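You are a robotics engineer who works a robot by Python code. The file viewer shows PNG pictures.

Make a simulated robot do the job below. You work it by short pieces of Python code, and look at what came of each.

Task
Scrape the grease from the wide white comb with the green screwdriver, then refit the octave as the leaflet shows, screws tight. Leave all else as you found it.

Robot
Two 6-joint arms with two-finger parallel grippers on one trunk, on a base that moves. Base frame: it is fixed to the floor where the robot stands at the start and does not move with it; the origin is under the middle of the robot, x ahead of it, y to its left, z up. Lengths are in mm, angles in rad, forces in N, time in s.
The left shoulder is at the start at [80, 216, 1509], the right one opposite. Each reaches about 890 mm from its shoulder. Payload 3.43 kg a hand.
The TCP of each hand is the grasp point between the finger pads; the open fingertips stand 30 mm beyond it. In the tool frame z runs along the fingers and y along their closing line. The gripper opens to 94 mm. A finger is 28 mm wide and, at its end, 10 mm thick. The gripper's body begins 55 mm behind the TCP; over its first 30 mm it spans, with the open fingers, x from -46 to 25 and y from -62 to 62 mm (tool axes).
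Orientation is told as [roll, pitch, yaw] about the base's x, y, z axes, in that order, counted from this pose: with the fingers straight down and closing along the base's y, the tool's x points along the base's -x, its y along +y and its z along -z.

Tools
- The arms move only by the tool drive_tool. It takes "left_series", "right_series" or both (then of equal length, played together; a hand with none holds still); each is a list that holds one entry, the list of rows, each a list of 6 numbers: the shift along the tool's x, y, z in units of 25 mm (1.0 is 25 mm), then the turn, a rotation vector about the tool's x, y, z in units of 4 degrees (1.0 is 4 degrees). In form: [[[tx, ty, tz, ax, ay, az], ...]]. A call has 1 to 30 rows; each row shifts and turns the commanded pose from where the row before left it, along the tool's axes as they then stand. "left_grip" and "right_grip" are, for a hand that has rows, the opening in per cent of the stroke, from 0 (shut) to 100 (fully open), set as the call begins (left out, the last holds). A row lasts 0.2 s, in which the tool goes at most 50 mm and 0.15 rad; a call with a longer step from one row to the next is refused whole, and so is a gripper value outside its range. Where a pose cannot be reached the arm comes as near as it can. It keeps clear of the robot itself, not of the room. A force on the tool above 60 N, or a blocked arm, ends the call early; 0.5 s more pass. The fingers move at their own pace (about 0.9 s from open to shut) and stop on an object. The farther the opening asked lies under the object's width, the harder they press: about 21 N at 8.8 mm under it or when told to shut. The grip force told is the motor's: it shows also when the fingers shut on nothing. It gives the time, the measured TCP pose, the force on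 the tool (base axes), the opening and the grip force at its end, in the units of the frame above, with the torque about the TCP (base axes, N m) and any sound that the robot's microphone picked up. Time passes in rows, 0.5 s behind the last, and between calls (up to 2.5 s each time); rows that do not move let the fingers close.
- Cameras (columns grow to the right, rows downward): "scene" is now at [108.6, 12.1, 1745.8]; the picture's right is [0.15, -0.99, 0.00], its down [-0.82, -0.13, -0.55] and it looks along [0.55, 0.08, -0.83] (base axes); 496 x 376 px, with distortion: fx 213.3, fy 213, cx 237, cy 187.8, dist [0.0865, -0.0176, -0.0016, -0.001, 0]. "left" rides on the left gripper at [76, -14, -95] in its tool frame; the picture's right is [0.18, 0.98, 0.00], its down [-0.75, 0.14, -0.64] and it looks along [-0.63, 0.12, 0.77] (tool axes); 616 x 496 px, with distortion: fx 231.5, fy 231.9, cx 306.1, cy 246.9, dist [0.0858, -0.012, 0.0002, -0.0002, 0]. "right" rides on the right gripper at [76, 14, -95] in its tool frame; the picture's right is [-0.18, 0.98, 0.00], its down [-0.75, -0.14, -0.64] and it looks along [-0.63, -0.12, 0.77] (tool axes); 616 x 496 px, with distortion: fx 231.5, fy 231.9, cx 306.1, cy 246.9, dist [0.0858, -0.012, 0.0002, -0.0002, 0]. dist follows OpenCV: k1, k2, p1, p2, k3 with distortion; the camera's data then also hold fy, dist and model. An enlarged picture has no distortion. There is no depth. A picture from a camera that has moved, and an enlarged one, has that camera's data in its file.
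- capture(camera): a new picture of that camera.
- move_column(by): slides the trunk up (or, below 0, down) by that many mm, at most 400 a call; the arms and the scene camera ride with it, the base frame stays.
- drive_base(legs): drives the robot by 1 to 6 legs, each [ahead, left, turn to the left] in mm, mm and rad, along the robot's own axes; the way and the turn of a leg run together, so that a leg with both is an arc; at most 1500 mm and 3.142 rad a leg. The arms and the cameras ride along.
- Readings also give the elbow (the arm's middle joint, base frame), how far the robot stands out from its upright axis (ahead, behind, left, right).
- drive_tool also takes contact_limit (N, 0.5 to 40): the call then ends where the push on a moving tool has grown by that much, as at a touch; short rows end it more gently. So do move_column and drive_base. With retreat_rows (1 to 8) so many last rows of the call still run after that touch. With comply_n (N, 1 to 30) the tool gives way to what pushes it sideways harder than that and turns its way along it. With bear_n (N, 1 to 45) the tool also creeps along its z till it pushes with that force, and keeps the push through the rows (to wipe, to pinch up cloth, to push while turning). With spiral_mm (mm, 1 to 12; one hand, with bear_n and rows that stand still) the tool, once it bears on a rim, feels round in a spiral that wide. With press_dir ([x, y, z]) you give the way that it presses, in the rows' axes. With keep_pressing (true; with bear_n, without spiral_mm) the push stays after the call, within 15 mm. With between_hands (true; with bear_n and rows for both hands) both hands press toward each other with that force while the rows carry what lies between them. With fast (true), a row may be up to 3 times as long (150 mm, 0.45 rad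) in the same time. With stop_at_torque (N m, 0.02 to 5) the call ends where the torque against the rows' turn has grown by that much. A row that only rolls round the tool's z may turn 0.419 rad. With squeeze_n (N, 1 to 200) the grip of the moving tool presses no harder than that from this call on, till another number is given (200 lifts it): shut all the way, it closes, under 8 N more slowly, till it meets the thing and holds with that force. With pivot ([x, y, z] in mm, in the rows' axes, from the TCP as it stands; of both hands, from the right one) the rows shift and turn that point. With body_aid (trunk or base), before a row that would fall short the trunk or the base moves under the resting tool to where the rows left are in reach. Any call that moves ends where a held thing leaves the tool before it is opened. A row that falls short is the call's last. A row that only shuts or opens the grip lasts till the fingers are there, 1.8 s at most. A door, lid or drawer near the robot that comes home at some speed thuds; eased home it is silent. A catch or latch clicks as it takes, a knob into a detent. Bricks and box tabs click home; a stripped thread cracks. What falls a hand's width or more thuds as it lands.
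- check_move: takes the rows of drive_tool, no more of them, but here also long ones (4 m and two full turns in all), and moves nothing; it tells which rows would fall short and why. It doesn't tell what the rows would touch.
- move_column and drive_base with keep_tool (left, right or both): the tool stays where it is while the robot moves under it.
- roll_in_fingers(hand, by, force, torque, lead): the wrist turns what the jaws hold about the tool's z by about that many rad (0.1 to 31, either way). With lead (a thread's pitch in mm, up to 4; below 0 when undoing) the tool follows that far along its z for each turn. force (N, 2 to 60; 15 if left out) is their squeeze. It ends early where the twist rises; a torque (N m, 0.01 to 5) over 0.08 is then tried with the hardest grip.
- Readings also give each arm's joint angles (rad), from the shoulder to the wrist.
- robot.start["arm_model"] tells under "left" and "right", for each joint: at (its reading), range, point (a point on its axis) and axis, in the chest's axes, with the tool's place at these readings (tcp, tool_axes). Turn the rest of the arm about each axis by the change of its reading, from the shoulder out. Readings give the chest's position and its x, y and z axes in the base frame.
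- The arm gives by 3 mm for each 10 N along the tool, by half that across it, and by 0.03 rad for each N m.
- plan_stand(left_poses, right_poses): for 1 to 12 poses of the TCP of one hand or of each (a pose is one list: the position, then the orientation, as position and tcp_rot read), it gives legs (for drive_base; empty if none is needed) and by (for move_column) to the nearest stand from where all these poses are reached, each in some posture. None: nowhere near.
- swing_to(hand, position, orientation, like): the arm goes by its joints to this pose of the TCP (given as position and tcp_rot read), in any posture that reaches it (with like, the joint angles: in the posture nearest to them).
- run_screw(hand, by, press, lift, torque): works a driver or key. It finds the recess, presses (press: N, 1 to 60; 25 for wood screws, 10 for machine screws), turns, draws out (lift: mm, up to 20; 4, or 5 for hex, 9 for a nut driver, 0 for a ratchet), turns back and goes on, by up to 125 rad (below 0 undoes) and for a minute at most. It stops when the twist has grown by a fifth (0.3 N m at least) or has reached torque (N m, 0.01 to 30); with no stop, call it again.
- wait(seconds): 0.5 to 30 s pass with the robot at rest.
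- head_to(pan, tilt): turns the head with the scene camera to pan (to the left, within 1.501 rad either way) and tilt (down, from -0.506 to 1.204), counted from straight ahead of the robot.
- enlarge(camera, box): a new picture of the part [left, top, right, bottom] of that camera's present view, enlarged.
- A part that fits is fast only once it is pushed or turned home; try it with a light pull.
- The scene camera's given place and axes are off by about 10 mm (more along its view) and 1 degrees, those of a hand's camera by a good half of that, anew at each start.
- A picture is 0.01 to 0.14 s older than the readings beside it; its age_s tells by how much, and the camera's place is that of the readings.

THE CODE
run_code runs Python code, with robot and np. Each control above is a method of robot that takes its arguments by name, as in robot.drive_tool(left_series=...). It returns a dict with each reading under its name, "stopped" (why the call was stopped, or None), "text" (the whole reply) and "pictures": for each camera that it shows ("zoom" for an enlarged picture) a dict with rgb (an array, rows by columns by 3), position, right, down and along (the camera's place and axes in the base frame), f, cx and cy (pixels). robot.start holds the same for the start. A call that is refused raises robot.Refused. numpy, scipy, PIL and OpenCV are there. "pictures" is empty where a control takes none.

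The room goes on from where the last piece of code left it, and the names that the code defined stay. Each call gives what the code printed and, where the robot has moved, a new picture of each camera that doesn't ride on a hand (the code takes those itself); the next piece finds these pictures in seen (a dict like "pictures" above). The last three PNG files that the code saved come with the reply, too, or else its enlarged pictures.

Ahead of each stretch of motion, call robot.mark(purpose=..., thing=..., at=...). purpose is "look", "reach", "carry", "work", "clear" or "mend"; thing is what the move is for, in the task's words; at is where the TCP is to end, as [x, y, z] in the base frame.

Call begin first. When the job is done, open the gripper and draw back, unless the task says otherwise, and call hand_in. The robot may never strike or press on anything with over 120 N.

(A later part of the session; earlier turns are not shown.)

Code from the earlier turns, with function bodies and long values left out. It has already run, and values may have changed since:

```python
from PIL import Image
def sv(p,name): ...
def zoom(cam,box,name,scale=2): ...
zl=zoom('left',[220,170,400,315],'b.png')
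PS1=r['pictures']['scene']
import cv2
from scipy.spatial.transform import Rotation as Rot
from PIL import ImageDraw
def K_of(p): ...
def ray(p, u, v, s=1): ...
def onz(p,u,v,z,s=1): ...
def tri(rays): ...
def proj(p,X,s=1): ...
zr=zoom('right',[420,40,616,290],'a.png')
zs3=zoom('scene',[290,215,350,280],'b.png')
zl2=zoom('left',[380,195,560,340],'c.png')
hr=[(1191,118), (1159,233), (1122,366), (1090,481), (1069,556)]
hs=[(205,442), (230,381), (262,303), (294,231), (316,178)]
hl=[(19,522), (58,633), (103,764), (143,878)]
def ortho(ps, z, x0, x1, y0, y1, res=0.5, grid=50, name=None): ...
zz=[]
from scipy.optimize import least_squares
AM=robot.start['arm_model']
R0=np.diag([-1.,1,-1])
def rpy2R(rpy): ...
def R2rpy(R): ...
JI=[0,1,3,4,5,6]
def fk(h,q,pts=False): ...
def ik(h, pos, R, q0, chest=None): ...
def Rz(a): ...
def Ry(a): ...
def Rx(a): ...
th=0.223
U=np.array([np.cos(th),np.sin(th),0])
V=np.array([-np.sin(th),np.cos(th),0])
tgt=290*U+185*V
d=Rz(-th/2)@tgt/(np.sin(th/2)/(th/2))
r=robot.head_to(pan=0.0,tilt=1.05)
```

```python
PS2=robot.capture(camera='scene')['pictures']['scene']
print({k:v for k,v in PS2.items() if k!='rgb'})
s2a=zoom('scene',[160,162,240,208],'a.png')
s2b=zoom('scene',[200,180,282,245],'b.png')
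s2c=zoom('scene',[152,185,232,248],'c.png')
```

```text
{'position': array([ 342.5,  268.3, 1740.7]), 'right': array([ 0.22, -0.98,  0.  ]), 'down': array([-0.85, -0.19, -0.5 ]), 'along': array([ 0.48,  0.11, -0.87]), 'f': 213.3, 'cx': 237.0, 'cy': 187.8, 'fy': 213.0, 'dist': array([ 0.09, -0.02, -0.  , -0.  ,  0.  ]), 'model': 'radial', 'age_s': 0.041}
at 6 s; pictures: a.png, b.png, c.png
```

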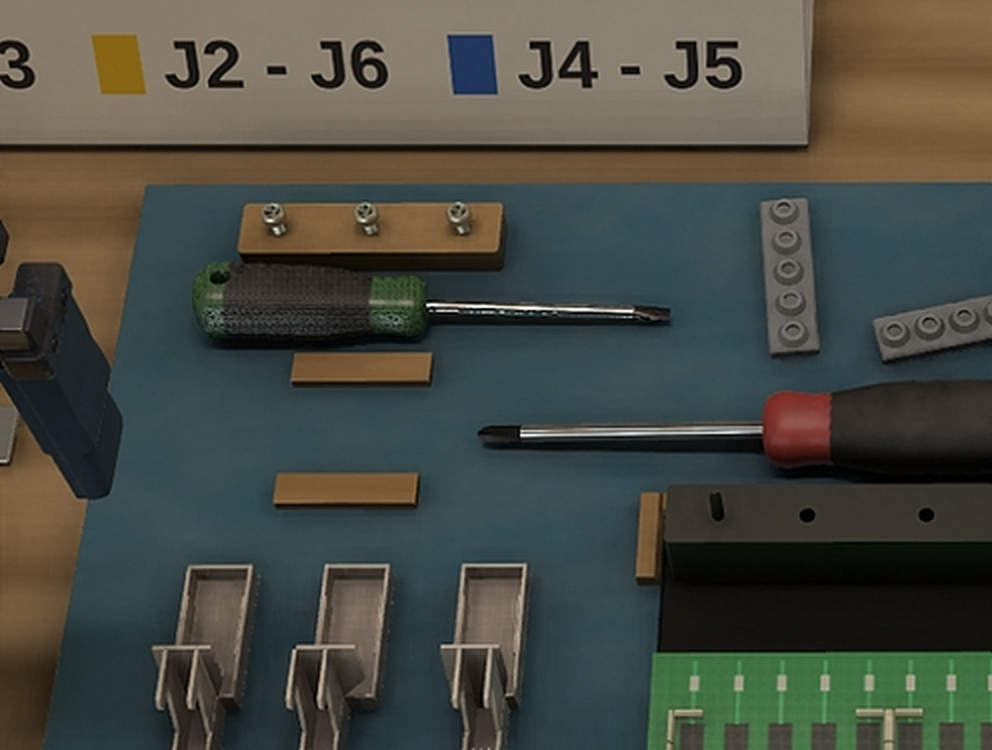

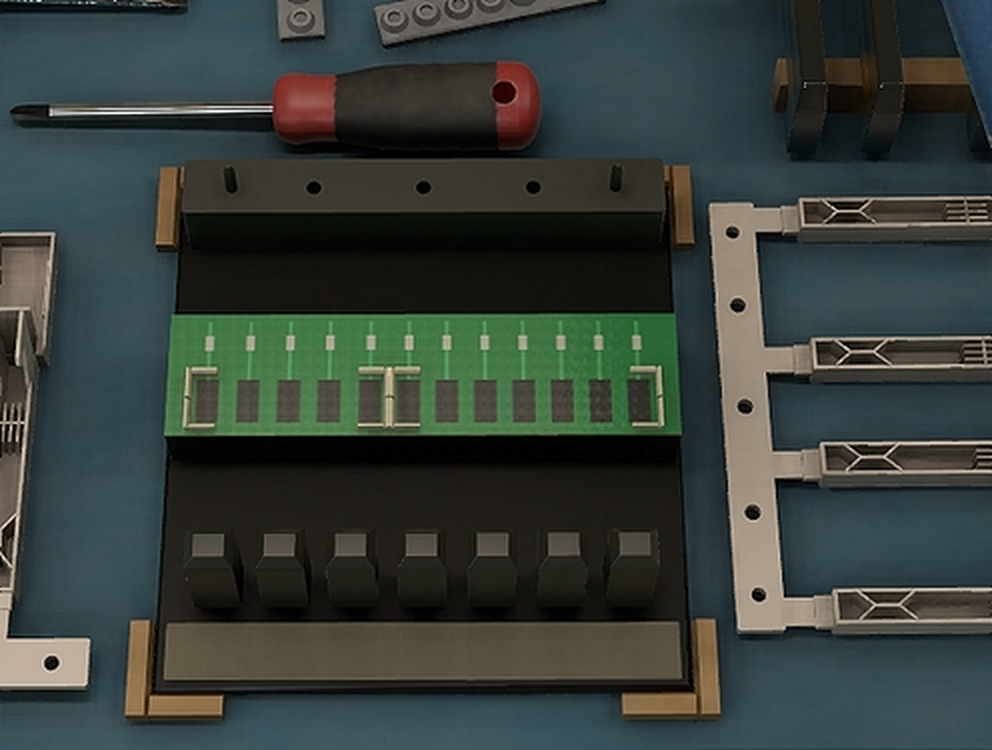

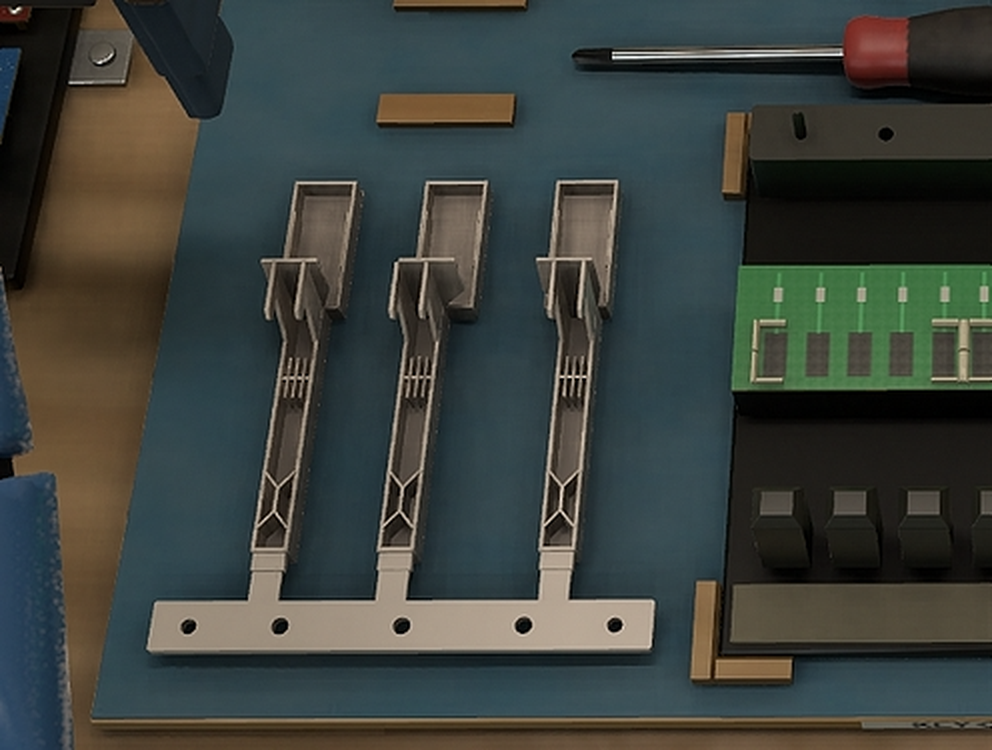

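```python
_=zoom('scene',[0,100,62,172],'a.png')
_=zoom('scene',[50,100,122,172],'b.png')
PR1=robot.capture(camera='right')['pictures']['right']; PL1=robot.capture(camera='left')['pictures']['left']
Image.fromarray(np.hstack([PL1['rgb'],PR1['rgb']])).save('c.png')
```

```text
at 6 s; pictures: a.png, b.png, c.png
```

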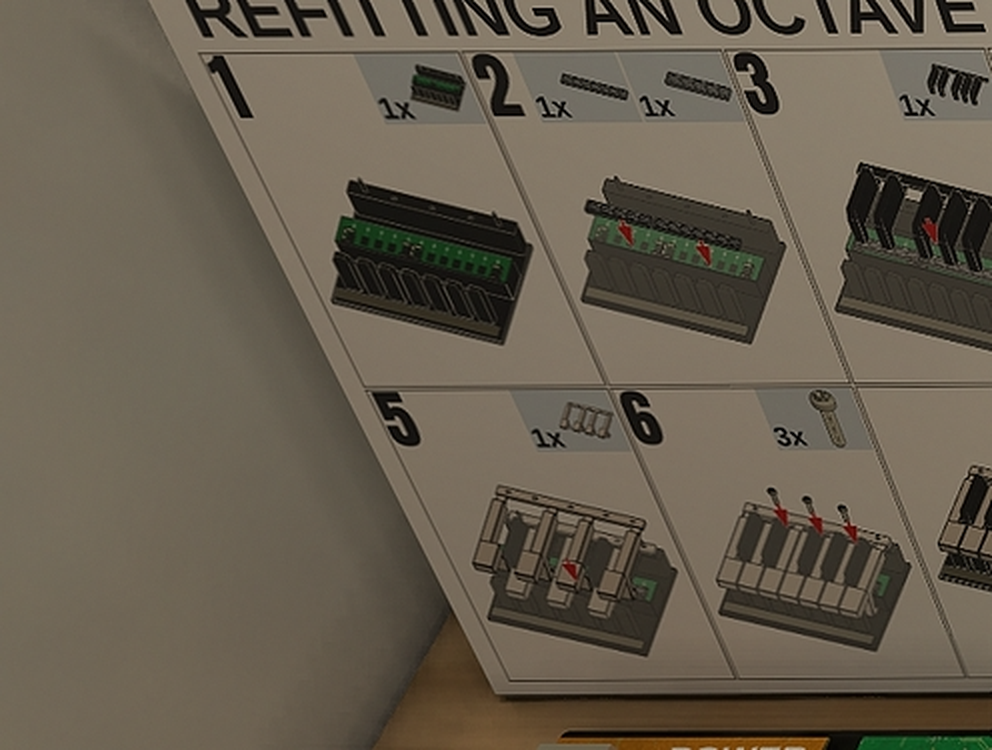

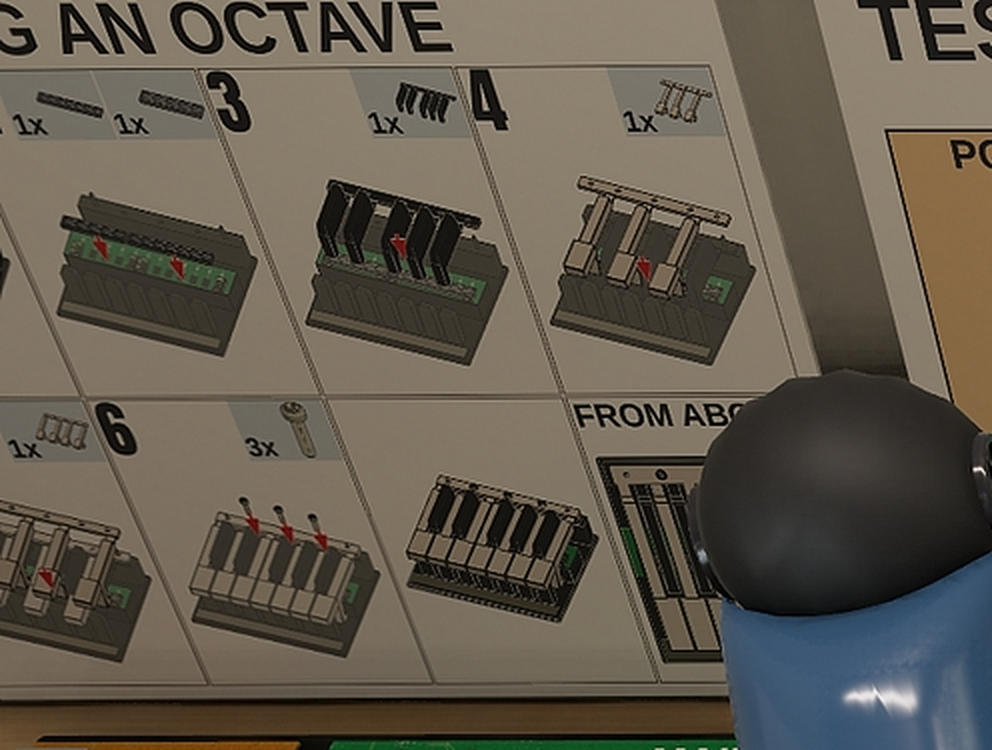

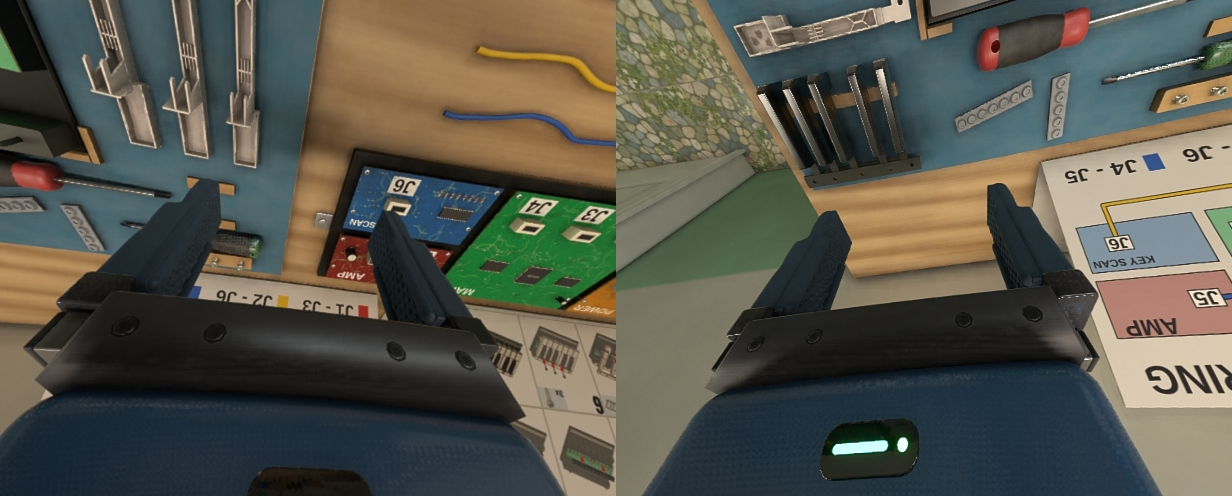

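```python
r1a=zoom('right',[130,0,330,200],'a.png')
r1b=zoom('right',[320,0,500,150],'b.png')
r1c=zoom('right',[460,0,616,130],'c.png')
```

```text
at 6 s; pictures: a.png, b.png, c.png
```

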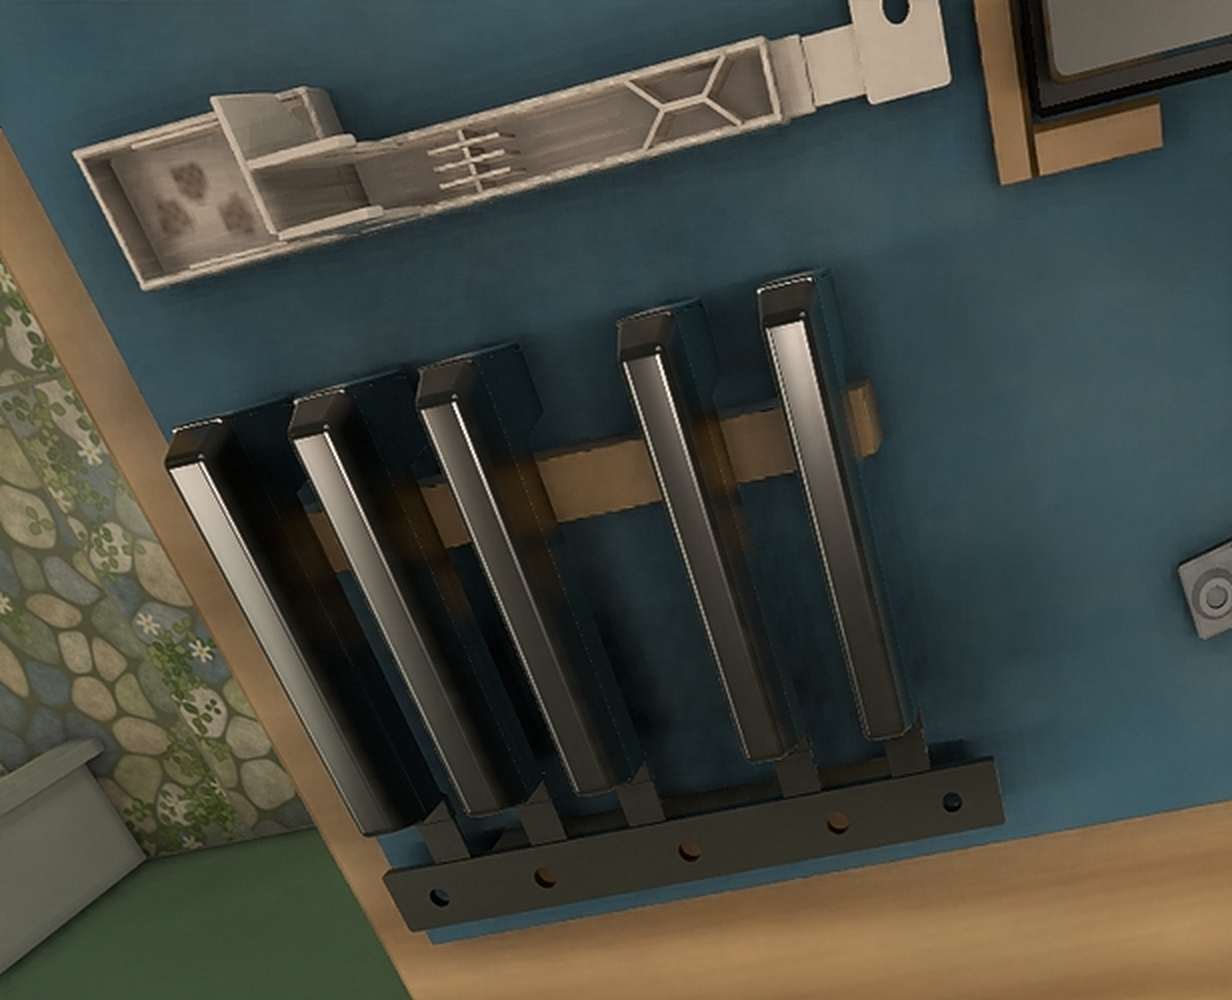

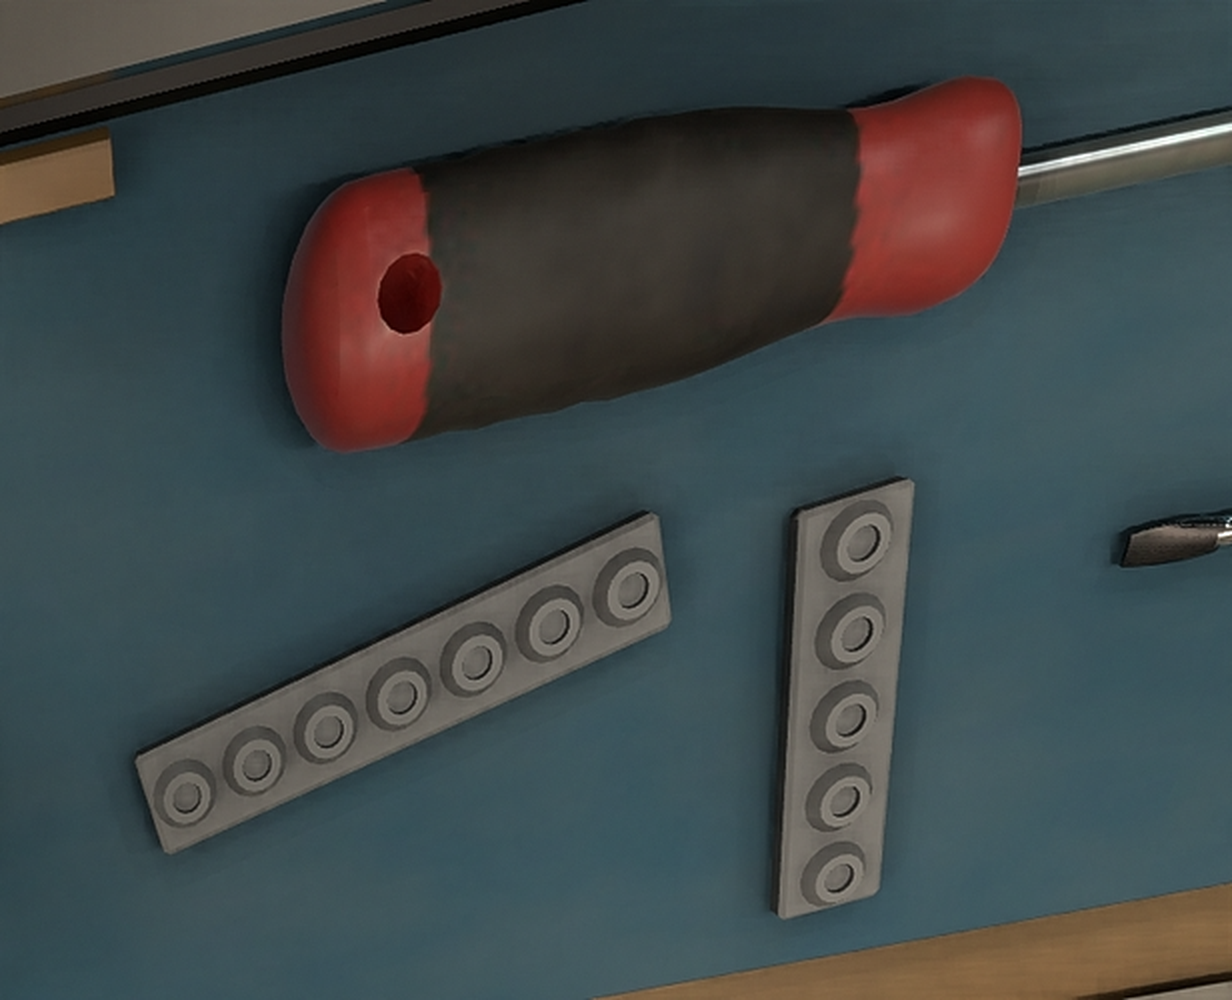

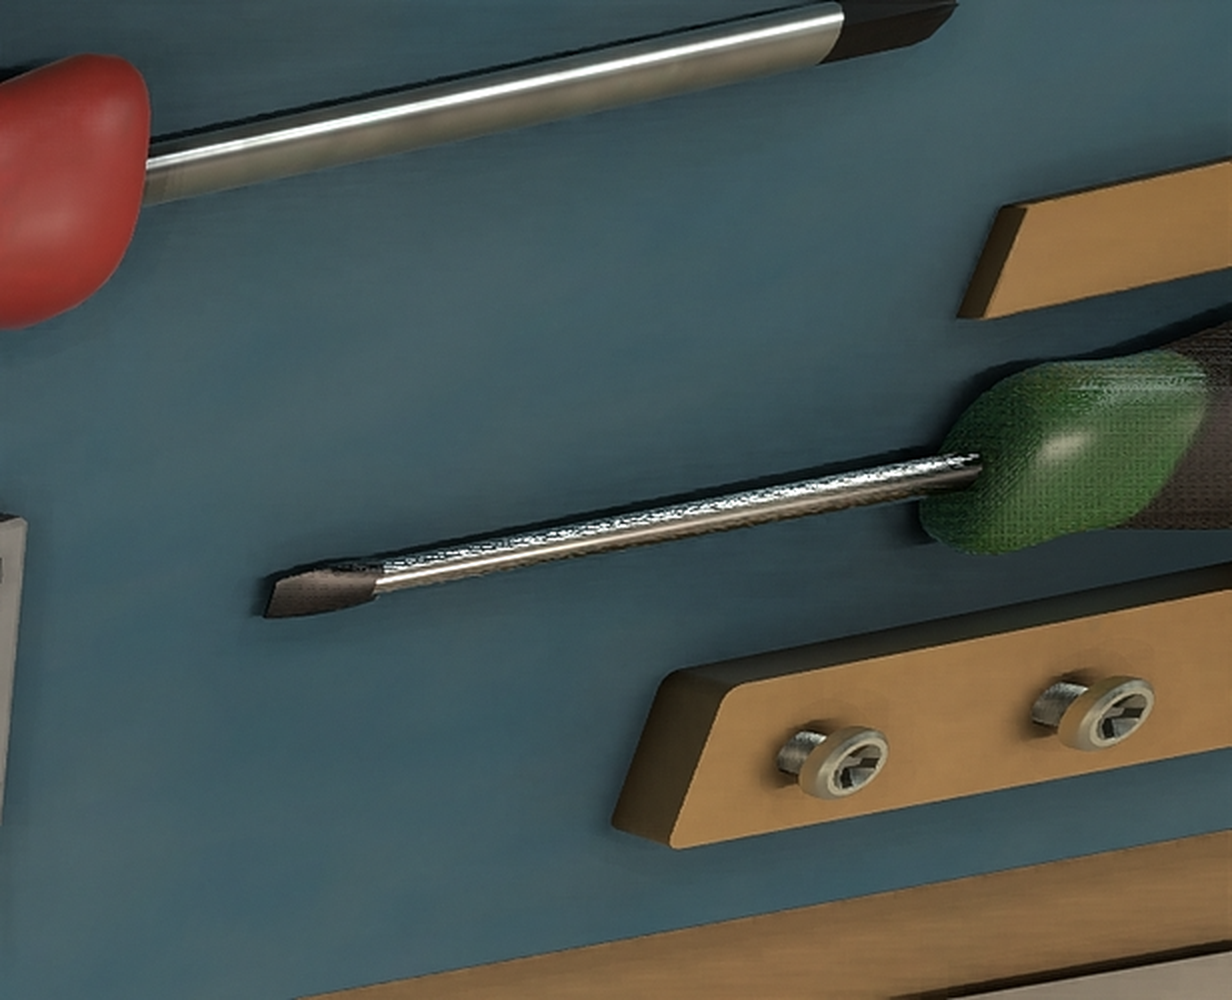

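```python
l1a=zoom('left',[60,0,280,180],'a.png')
l1b=zoom('left',[0,90,210,270],'b.png')
l1c=zoom('left',[170,170,290,280],'c.png')
```

```text
at 6 s; pictures: a.png, b.png, c.png
```

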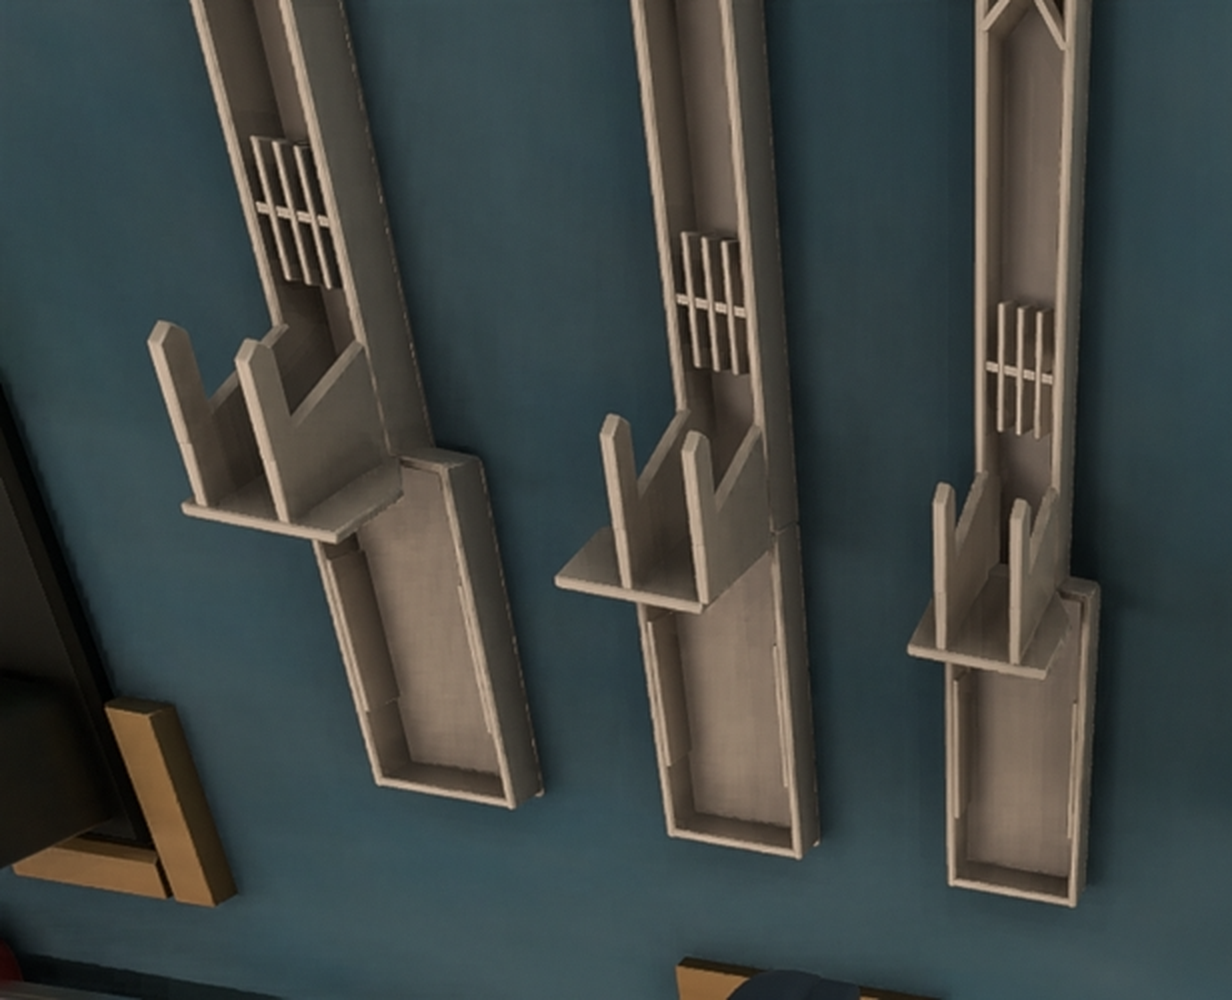

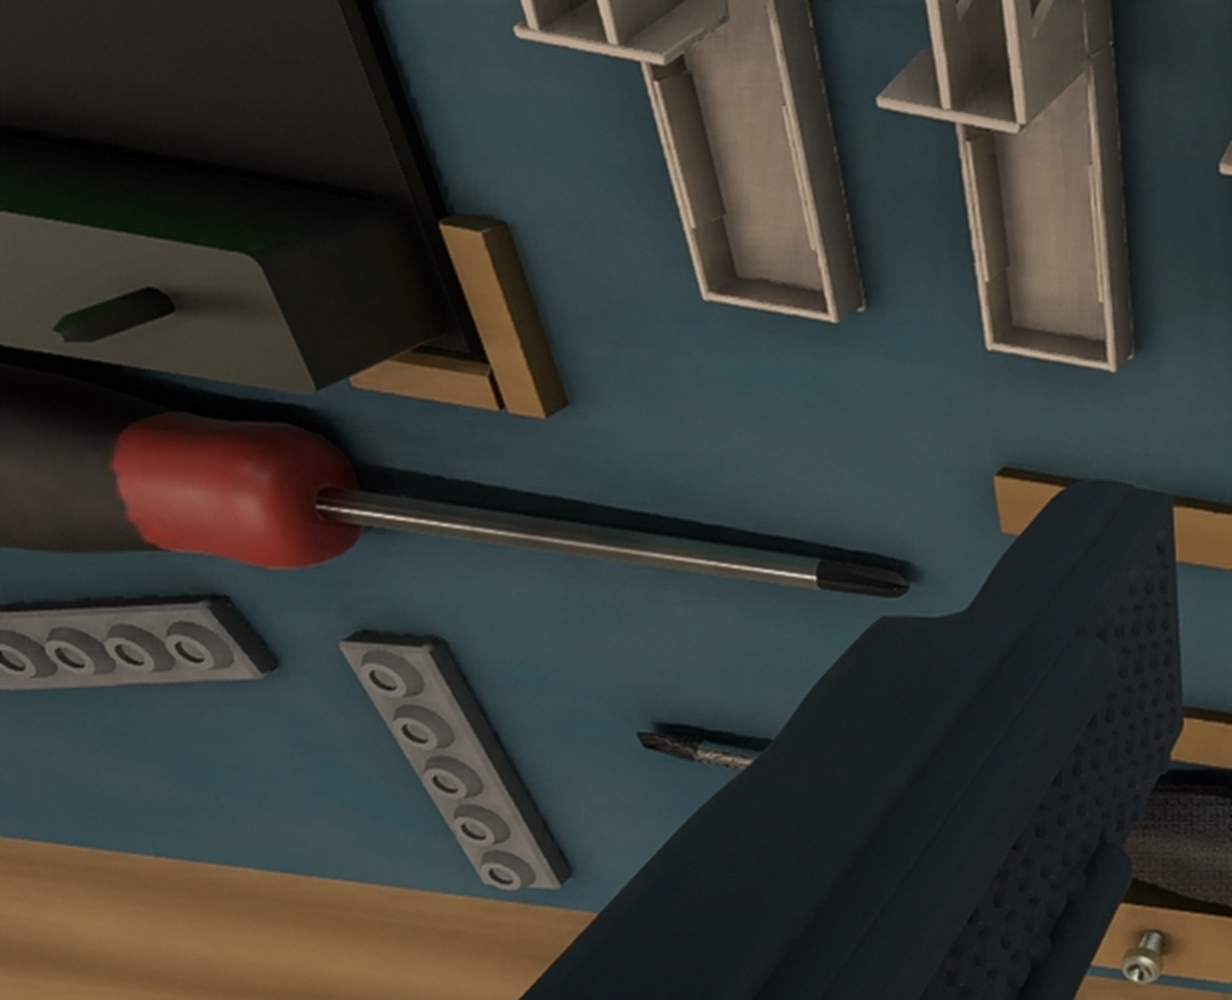

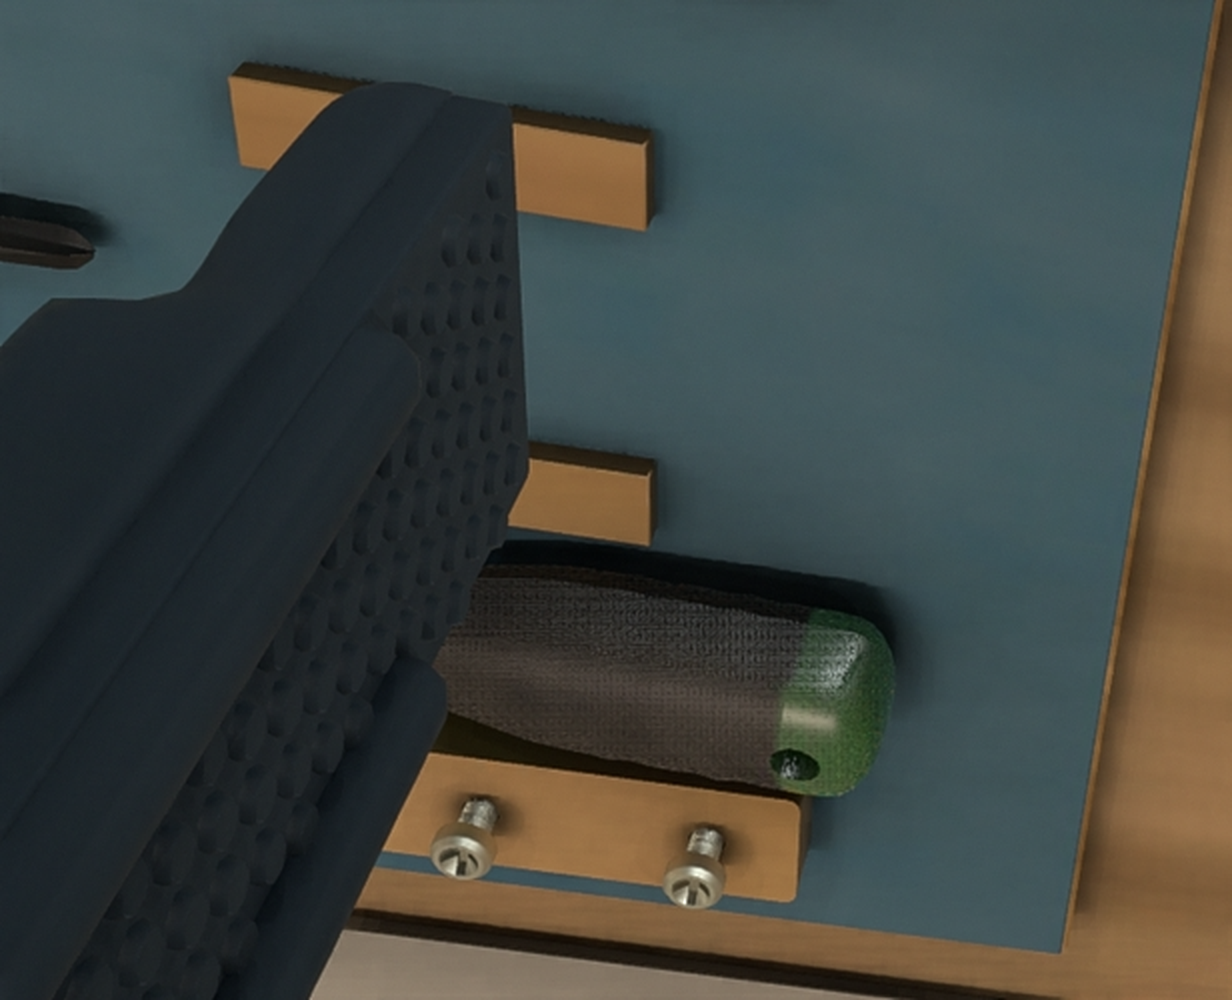

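```python
RB=Rz(th)   # bench->base
def toB(x): return RB.T@np.asarray(x,float)
def toW(x): return RB@np.asarray(x,float)
CAL={'left':np.zeros(6),'right':np.zeros(6),'scene':np.zeros(6)}
def camRT(p,cam,cal=None,extra=None):
    c=CAL[cam] if cal is None else cal
    if extra is not None: c=c+extra
    R=RB.T@np.stack([p['right'],p['down'],p['along']],1); t=RB.T@np.array(p['position'])
    u_,_,vt=np.linalg.svd(R); R=u_@vt
    return R@Rot.from_rotvec(c[3:]).as_matrix(), t+R@c[:3]
def cp(p,cam=None,extra=None):
    # corrected picture in bench frame
    cam=cam or p['cam']
    R,t=camRT(p,cam,extra=extra); q=dict(p); q.update(position=t,right=R[:,0],down=R[:,1],along=R[:,2]); return q
OBS=[]  # (name,pic,cam,u,v,sigma_px) u,v at scale 1
def ob(p,cam,d,s=2,sig=0.7):
    p['cam']=cam
    for k,(u,v) in d.items(): OBS.append((k,p,cam,(u+0.5)/s-0.5,(v+0.5)/s-0.5,sig))
def seq(pref,l,start=1): return {pref+str(i+start):x for i,x in enumerate(l) if x is not None}
ob(zr,'right',{**seq('W',hr),'matFR':(475,212),'K1':(964,871),'K2':(884,891),'K5':(690,937)})
ob(zs3,'scene',{**seq('W',hs),'matBR':(843,88),'K3':(630,5),'K4':(725,40),'K5':(799,69),'pFR':(193,281),'pBR':(232,197)})
ob(zl,'left',{**seq('W',hl),'pFR':(181,772),'pFL':(1062,753),'pBR':(222,917),'pBL':(1033,897)})
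ob(s2b,'scene',{**seq('W',[(759,595),(753,512),(745,406),(738,305),(733,232)]),'pFR':(683,436),'pFL':(166,436),'pBR':(675,314),'pBL':(172,314),'N5':(52,662),'B1':(395,19),'A1':(301,17)})
ob(s2c,'scene',{**seq('N',[(188,626),(280,626),(402,625),(524,625),(615,624)]),**seq('nh',[(295,181),(358,181),(425,181),(489,181),(556,180),(619,180)])})
ob(zl2,'left',seq('N',[(1059,192),(884,197),(653,205),(423,212),(252,218)]))
ob(l1a,'left',seq('nh',[(1077,906),(948,886),(802,858),(668,836),(514,808),(376,785)]))
ob(s2a,'scene',{**seq('A',[(792,332),(790,300),(788,270),(786,240),(784,210)]),**seq('B',[(894,334),(929,325),(964,317)]),**seq('S',[(273,212),(366,212),(459,211)]),'matBL':(147,186),'gtip':(670,316),'rtip':(480,435)})
ob(r1b,'right',{**seq('A',[(865,541),(857,633),(852,718),(845,801),(839,877)]),**seq('B',[(632,590),(554,626),(477,662),(402,697),(329,731),(257,764),(187,796)])})
ob(l1b,'left',{**seq('A',[(383,680),(415,732),(446,782),(476,829),(504,875)]),**seq('B',[(187,649),(129,652),(70,656),(12,659)]),'gtip':(640,740),'rtip':(908,585)})
ob(r1c,'right',{'S3':(858,768),'S2':(1124,714),'gtip':(270,597)})
ob(l1c,'left',{'S1':(692,888),'S2':(461,859),'matBL':(1060,951)})
ob(r1a,'right',{**seq('K',[(952,801),(838,823),(689,851),(545,877),(439,897)]),'matBR':(433,944)})
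PTS={};SHOT={}
def shotkey(p,cam): return (cam,)+tuple(np.round(p['position'],0))+tuple(np.round(p['along'],2))
def bundle(sp=0.3,sr=0.001,verbose=True):
    global CAL
    from collections import defaultdict
    by=defaultdict(list)
    for o in OBS: by[o[0]].append(o)
    names=[k for k,v in by.items() if len({shotkey(o[1],o[2]) for o in v})>=2]
    obs=[o for o in OBS if o[0] in names]
    shots=sorted({shotkey(o[1],o[2]) for o in obs})
    X0=np.array([tri([ray(cp(o[1],o[2]),o[3],o[4]) for o in by[k]])[0] for k in names])
    cams=['left','right','scene']
    ci=np.array([cams.index(o[2]) for o in obs]); si=np.array([shots.index(shotkey(o[1],o[2])) for o in obs]); pi=np.array([names.index(o[0]) for o in obs])
    RT=[camRT(o[1],o[2],cal=np.zeros(6)) for o in obs]; Rn=np.array([a for a,b in RT]); tn=np.array([b for a,b in RT])
    xy=[]
    for o in obs:
        q=dict(o[1]); q.update(position=np.zeros(3),right=np.array([1.,0,0]),down=np.array([0,1.,0]),along=np.array([0,0,1.]))
        w=ray(q,o[3],o[4])[1]; xy.append(w[:2]/w[2])
    xy=np.array(xy); wt=np.array([o[1]['f']/o[5] for o in obs])
    pr=np.array([[4,4,4,.01,.01,.01]]*2+[[8,8,12,.017,.017,.017]])
    def unpack(x): return x[:18].reshape(3,6),x[18:18+6*len(shots)].reshape(-1,6),x[18+6*len(shots):].reshape(-1,3)
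    def f(x):
        c,s,X=unpack(x); e=c[ci]+s[si]
        Y=np.einsum('nji,nj->ni',Rn,X[pi]-tn)-e[:,:3]
        Y=Rot.from_rotvec(e[:,3:]).inv().apply(Y)
        res=(Y[:,:2]/Y[:,2:]-xy)*wt[:,None]
        return np.r_[res.ravel(),(c/pr).ravel(),(s/np.array([sp]*3+[sr]*3)).ravel()]
    x0=np.r_[np.array([CAL[c] for c in cams]).ravel(),np.zeros(6*len(shots)),X0.ravel()]
    xs=np.r_[np.tile([1,1,1,.003,.003,.003],3+len(shots)),np.ones(X0.size)]
    s=least_squares(f,x0,x_scale=xs,loss='soft_l1',f_scale=2.0)
    c,sh,X=unpack(s.x)
    for i,k in enumerate(cams): CAL[k]=c[i].copy()
    for i,k in enumerate(names): PTS[k]=X[i].copy()
    for i,k in enumerate(shots): SHOT[k]=sh[i].copy()
    res=s.fun[:2*len(obs)].reshape(-1,2)
    cov=np.linalg.inv(s.jac.T@s.jac); sd=np.sqrt(np.diag(cov))
    if verbose:
        print('rms',np.sqrt((res**2).mean()))
        for i,k in enumerate(cams): print(k,c[i][:3],c[i][3:]*1000,'sd',sd[6*i:6*i+3],sd[6*i+3:6*i+6]*1000)
        for o,e in zip(obs,res):
            if np.linalg.norm(e)>3: print('  outlier',o[0],o[2],e)
        for k,v in zip(shots,sh): print('  shot',k[:4],v[:3],v[3:]*1000)
    return dict(zip(names,sd[18+6*len(shots):].reshape(-1,3)))
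sd=bundle()
for k in PTS: print(k,PTS[k],sd[k])
```

```text
rms 2.8645554628172767
left [-0.54  0.44  2.01] [18.95  3.83  1.94] sd [2.29 2.62 2.58] [7.32 4.41 3.02]
right [ 1.16 -0.74 -6.27] [3.52 3.62 1.  ] sd [2.77 2.91 3.07] [6.65 4.77 2.65]
scene [ 4.32 -0.14 14.61] [-4.27 -9.3  -0.61] sd [3.61 4.77 3.14] [5.22 3.62 2.53]
  outlier K5 right [-37.78  17.07]
  shot ('left', np.float64(420.0), np.float64(302.0), np.float64(1148.0)) [-0.07 -0.21  0.09] [1.05 0.03 0.09]
  shot ('left', np.float64(584.0), np.float64(632.0), np.float64(1146.0)) [ 0.07  0.21 -0.08] [-0.87  0.   -0.07]
  shot ('right', np.float64(556.0), np.float64(-89.0), np.float64(1223.0)) [ 0.08  0.17 -0.12] [-0.27  0.68  0.82]
  shot ('right', np.float64(804.0), np.float64(281.0), np.float64(1224.0)) [-0.07 -0.17  0.09] [ 0.31 -0.64 -0.81]
  shot ('scene', np.float64(99.0), np.float64(64.0), np.float64(1766.0)) [0.01 0.02 0.  ] [-0.11 -0.3  -0.61]
  shot ('scene', np.float64(342.0), np.float64(268.0), np.float64(1741.0)) [ 0.   -0.02  0.01] [0.1  0.26 0.6 ]
W1 [670.36  81.83 898.47] [2.38 2.45 3.43]
W2 [700.4   82.15 898.07] [2.41 2.48 3.53]
W3 [740.52  82.52 897.71] [2.47 2.53 3.68]
W4 [780.75  82.79 897.22] [2.54 2.58 3.84]
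W5 [811.02  83.34 896.27] [2.58 2.64 3.96]
K1 [954.21  63.16 910.79] [2.71 2.81 4.59]
K2 [954.65  32.88 910.06] [2.73 2.89 4.5 ]
K5 [951.06 -73.27 917.41] [3.14 3.15 4.08]
matBR [973.77 -96.16 892.06] [3.33 3.2  4.08]
K3 [952.87  -5.75 914.35] [2.99 2.96 4.06]
K4 [952.18 -44.73 915.7 ] [3.05 3.03 3.96]
pFR [720.63 108.1  919.5 ] [2.48 2.47 3.57]
pBR [766.18 108.58 920.88] [2.57 2.52 3.78]
pFL [719.4  287.93 922.1 ] [2.49 2.29 3.57]
pBL [766.22 288.62 921.29] [2.55 2.34 3.73]
N5 [644.74 323.99 904.4 ] [2.33 2.21 3.54]
B1 [904.22 211.1  896.97] [2.59 2.6  3.37]
A1 [904.4  248.38 897.41] [2.54 2.58 3.33]
N1 [643.98 464.15 905.36] [2.27 2.32 3.7 ]
N2 [643.93 433.91 905.29] [2.28 2.29 3.65]
N3 [644.17 393.9  905.18] [2.31 2.26 3.62]
N4 [644.28 353.82 904.89] [2.35 2.24 3.6 ]
nh1 [808.08 453.69 901.78] [2.3  2.31 3.46]
nh2 [808.86 431.1  900.98] [2.29 2.33 3.31]
nh3 [808.13 406.53 901.99] [2.29 2.35 3.19]
nh4 [808.96 383.7  900.64] [2.3  2.38 3.12]
nh5 [808.44 359.21 901.83] [2.32 2.4  3.07]
nh6 [809.11 336.62 900.75] [2.34 2.42 3.05]
A2 [917.91 249.49 897.  ] [2.56 2.6  3.37]
A3 [931.26 250.9  896.79] [2.58 2.62 3.42]
A4 [945.05 252.13 896.21] [2.6  2.64 3.47]
A5 [958.61 253.43 895.91] [2.62 2.66 3.53]
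B2 [907.33 198.61 896.76] [2.61 2.61 3.4 ]
B3 [910.52 185.97 896.64] [2.63 2.62 3.43]
S1 [947.13 439.53 912.21] [2.6  2.5  3.63]
S2 [947.29 405.71 912.32] [2.46 2.52 3.44]
S3 [947.77 371.38 912.66] [2.5  2.64 3.54]
matBL [974.87 496.48 888.73] [2.88 2.54 4.1 ]
gtip [914.39 293.74 892.82] [2.52 2.57 3.34]
rtip [863.68 358.94 893.87] [2.42 2.48 3.24]
B4 [913.61 173.34 896.27] [2.66 2.63 3.47]
at 6 s; pictures: none, as the robot has not moved
```

```python
OBS[:]=[o for o in OBS if not (o[0] in('K5','K1','K2') and o[1] is zr)]
sd=bundle()
for k in ['W1','W3','W5','N1','N5','K3','K4','K5','pFR','pBL','A1','B1','S1','S3','matBL','matBR','gtip','rtip','nh1']: print(k,PTS[k])
def pano(cam,box,n=(2,2),ov=0.12):
    l,t,r_,b=box; w=(r_-l)/n[0]; h=(b-t)/n[1]; out=[]
    for i in range(n[0]):
        for j in range(n[1]):
            W_,H_=(496,376) if cam=='scene' else (616,496)
            bx=[max(0,l+i*w-ov*w),max(0,t+j*h-ov*h),min(W_,l+(i+1)*w+ov*w),min(H_,t+(j+1)*h+ov*h)]
            p=robot.enlarge(camera=cam,box=[int(x) for x in bx])['pictures']['zoom']; p['cam']=cam; out.append(p)
    return out
SP2=pano('scene',[150,160,320,252],(3,2))
ortho([cp(p) for p in SP2],897,600,1000,-120,520,res=0.5,name='a.png')
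```

```text
rms 0.2873762024035041
left [-0.97 -0.1   2.64] [13.23  4.41 -0.86] sd [2.3  2.64 2.61] [7.4  4.63 3.02]
right [ 1.5   0.4  -6.33] [-2.91  5.58 -2.94] sd [2.79 3.05 3.13] [6.69 5.46 2.88]
scene [ 1.19 -0.81 12.72] [-2.88 -5.86 -1.57] sd [3.67 4.9  3.14] [5.41 3.6  2.51]
  shot ('left', np.float64(420.0), np.float64(302.0), np.float64(1148.0)) [-0.06 -0.23  0.03] [ 1.06 -0.14  0.27]
  shot ('left', np.float64(584.0), np.float64(632.0), np.float64(1146.0)) [ 0.05  0.23 -0.01] [-0.91  0.19 -0.28]
  shot ('right', np.float64(556.0), np.float64(-89.0), np.float64(1223.0)) [ 0.11  0.16 -0.06] [-0.47  0.62  0.9 ]
  shot ('right', np.float64(804.0), np.float64(281.0), np.float64(1224.0)) [-0.1  -0.16  0.03] [ 0.44 -0.56 -0.93]
  shot ('scene', np.float64(99.0), np.float64(64.0), np.float64(1766.0)) [-0.02  0.02 -0.  ] [-0.2  -0.24  0.08]
  shot ('scene', np.float64(342.0), np.float64(268.0), np.float64(1741.0)) [ 0.02 -0.02  0.01] [ 0.19  0.22 -0.09]
W1 [672.02  81.44 898.84]
W3 [742.13  82.25 898.6 ]
W5 [812.27  82.93 898.09]
N1 [645.59 465.1  903.86]
N5 [646.73 324.38 902.88]
K3 [957.18  -6.87 913.17]
K4 [956.69 -46.24 914.4 ]
K5 [957.08 -76.65 913.76]
pFR [722.32 107.8  919.99]
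pBL [768.05 288.79 921.34]
A1 [906.69 248.38 897.68]
B1 [906.67 211.04 897.2 ]
S1 [948.74 439.73 912.79]
S3 [949.39 371.5  913.35]
matBL [976.68 496.73 889.23]
matBR [978.99 -98.3  890.33]
gtip [916.52 293.8  893.16]
rtip [865.41 359.1  894.35]
nh1 [809.14 453.68 903.  ]
at 6 s; pictures: a.png
```

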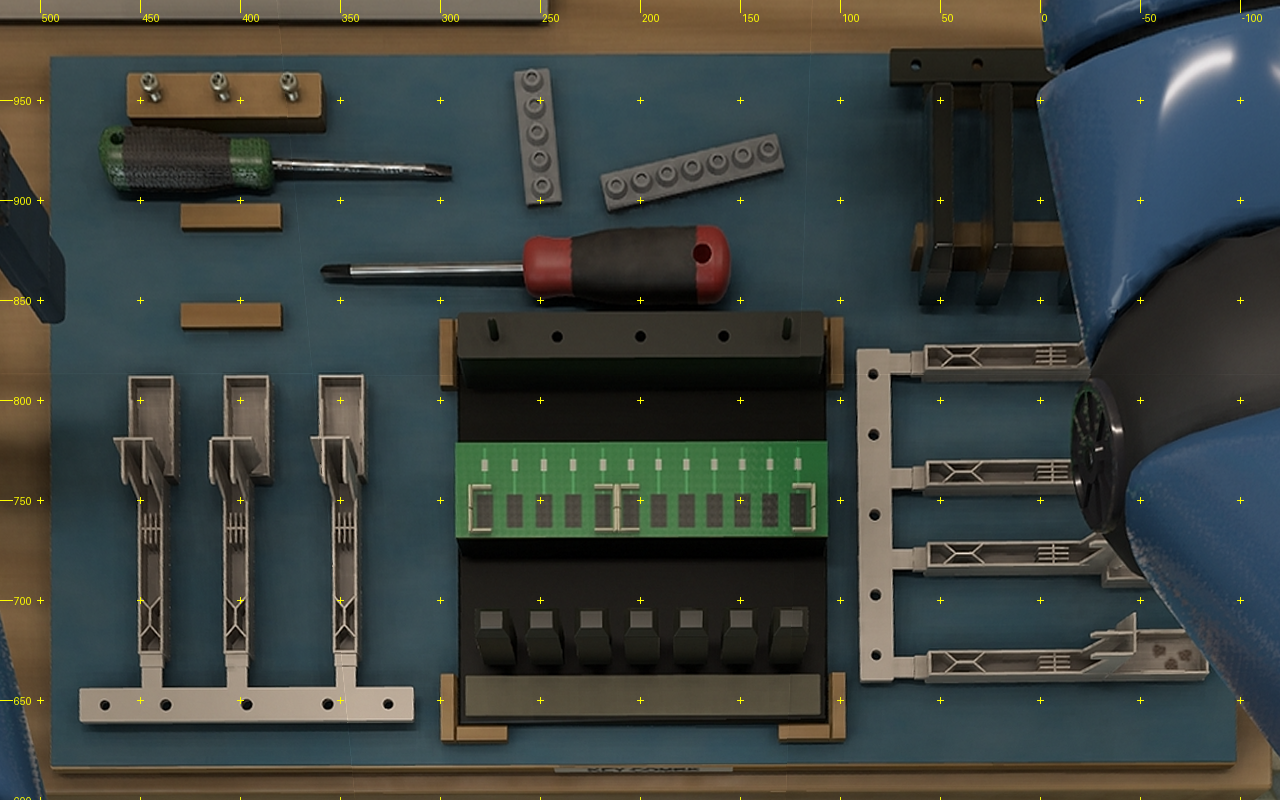

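```python
fl=zoom('left',[60,150,480,340],'a.png')
fr=zoom('right',[110,160,500,340],'b.png')
PS2['cam']='scene'
_=zoom('scene',[125,150,185,215],'c.png')
```

```text
at 6 s; pictures: a.png, b.png, c.png
```

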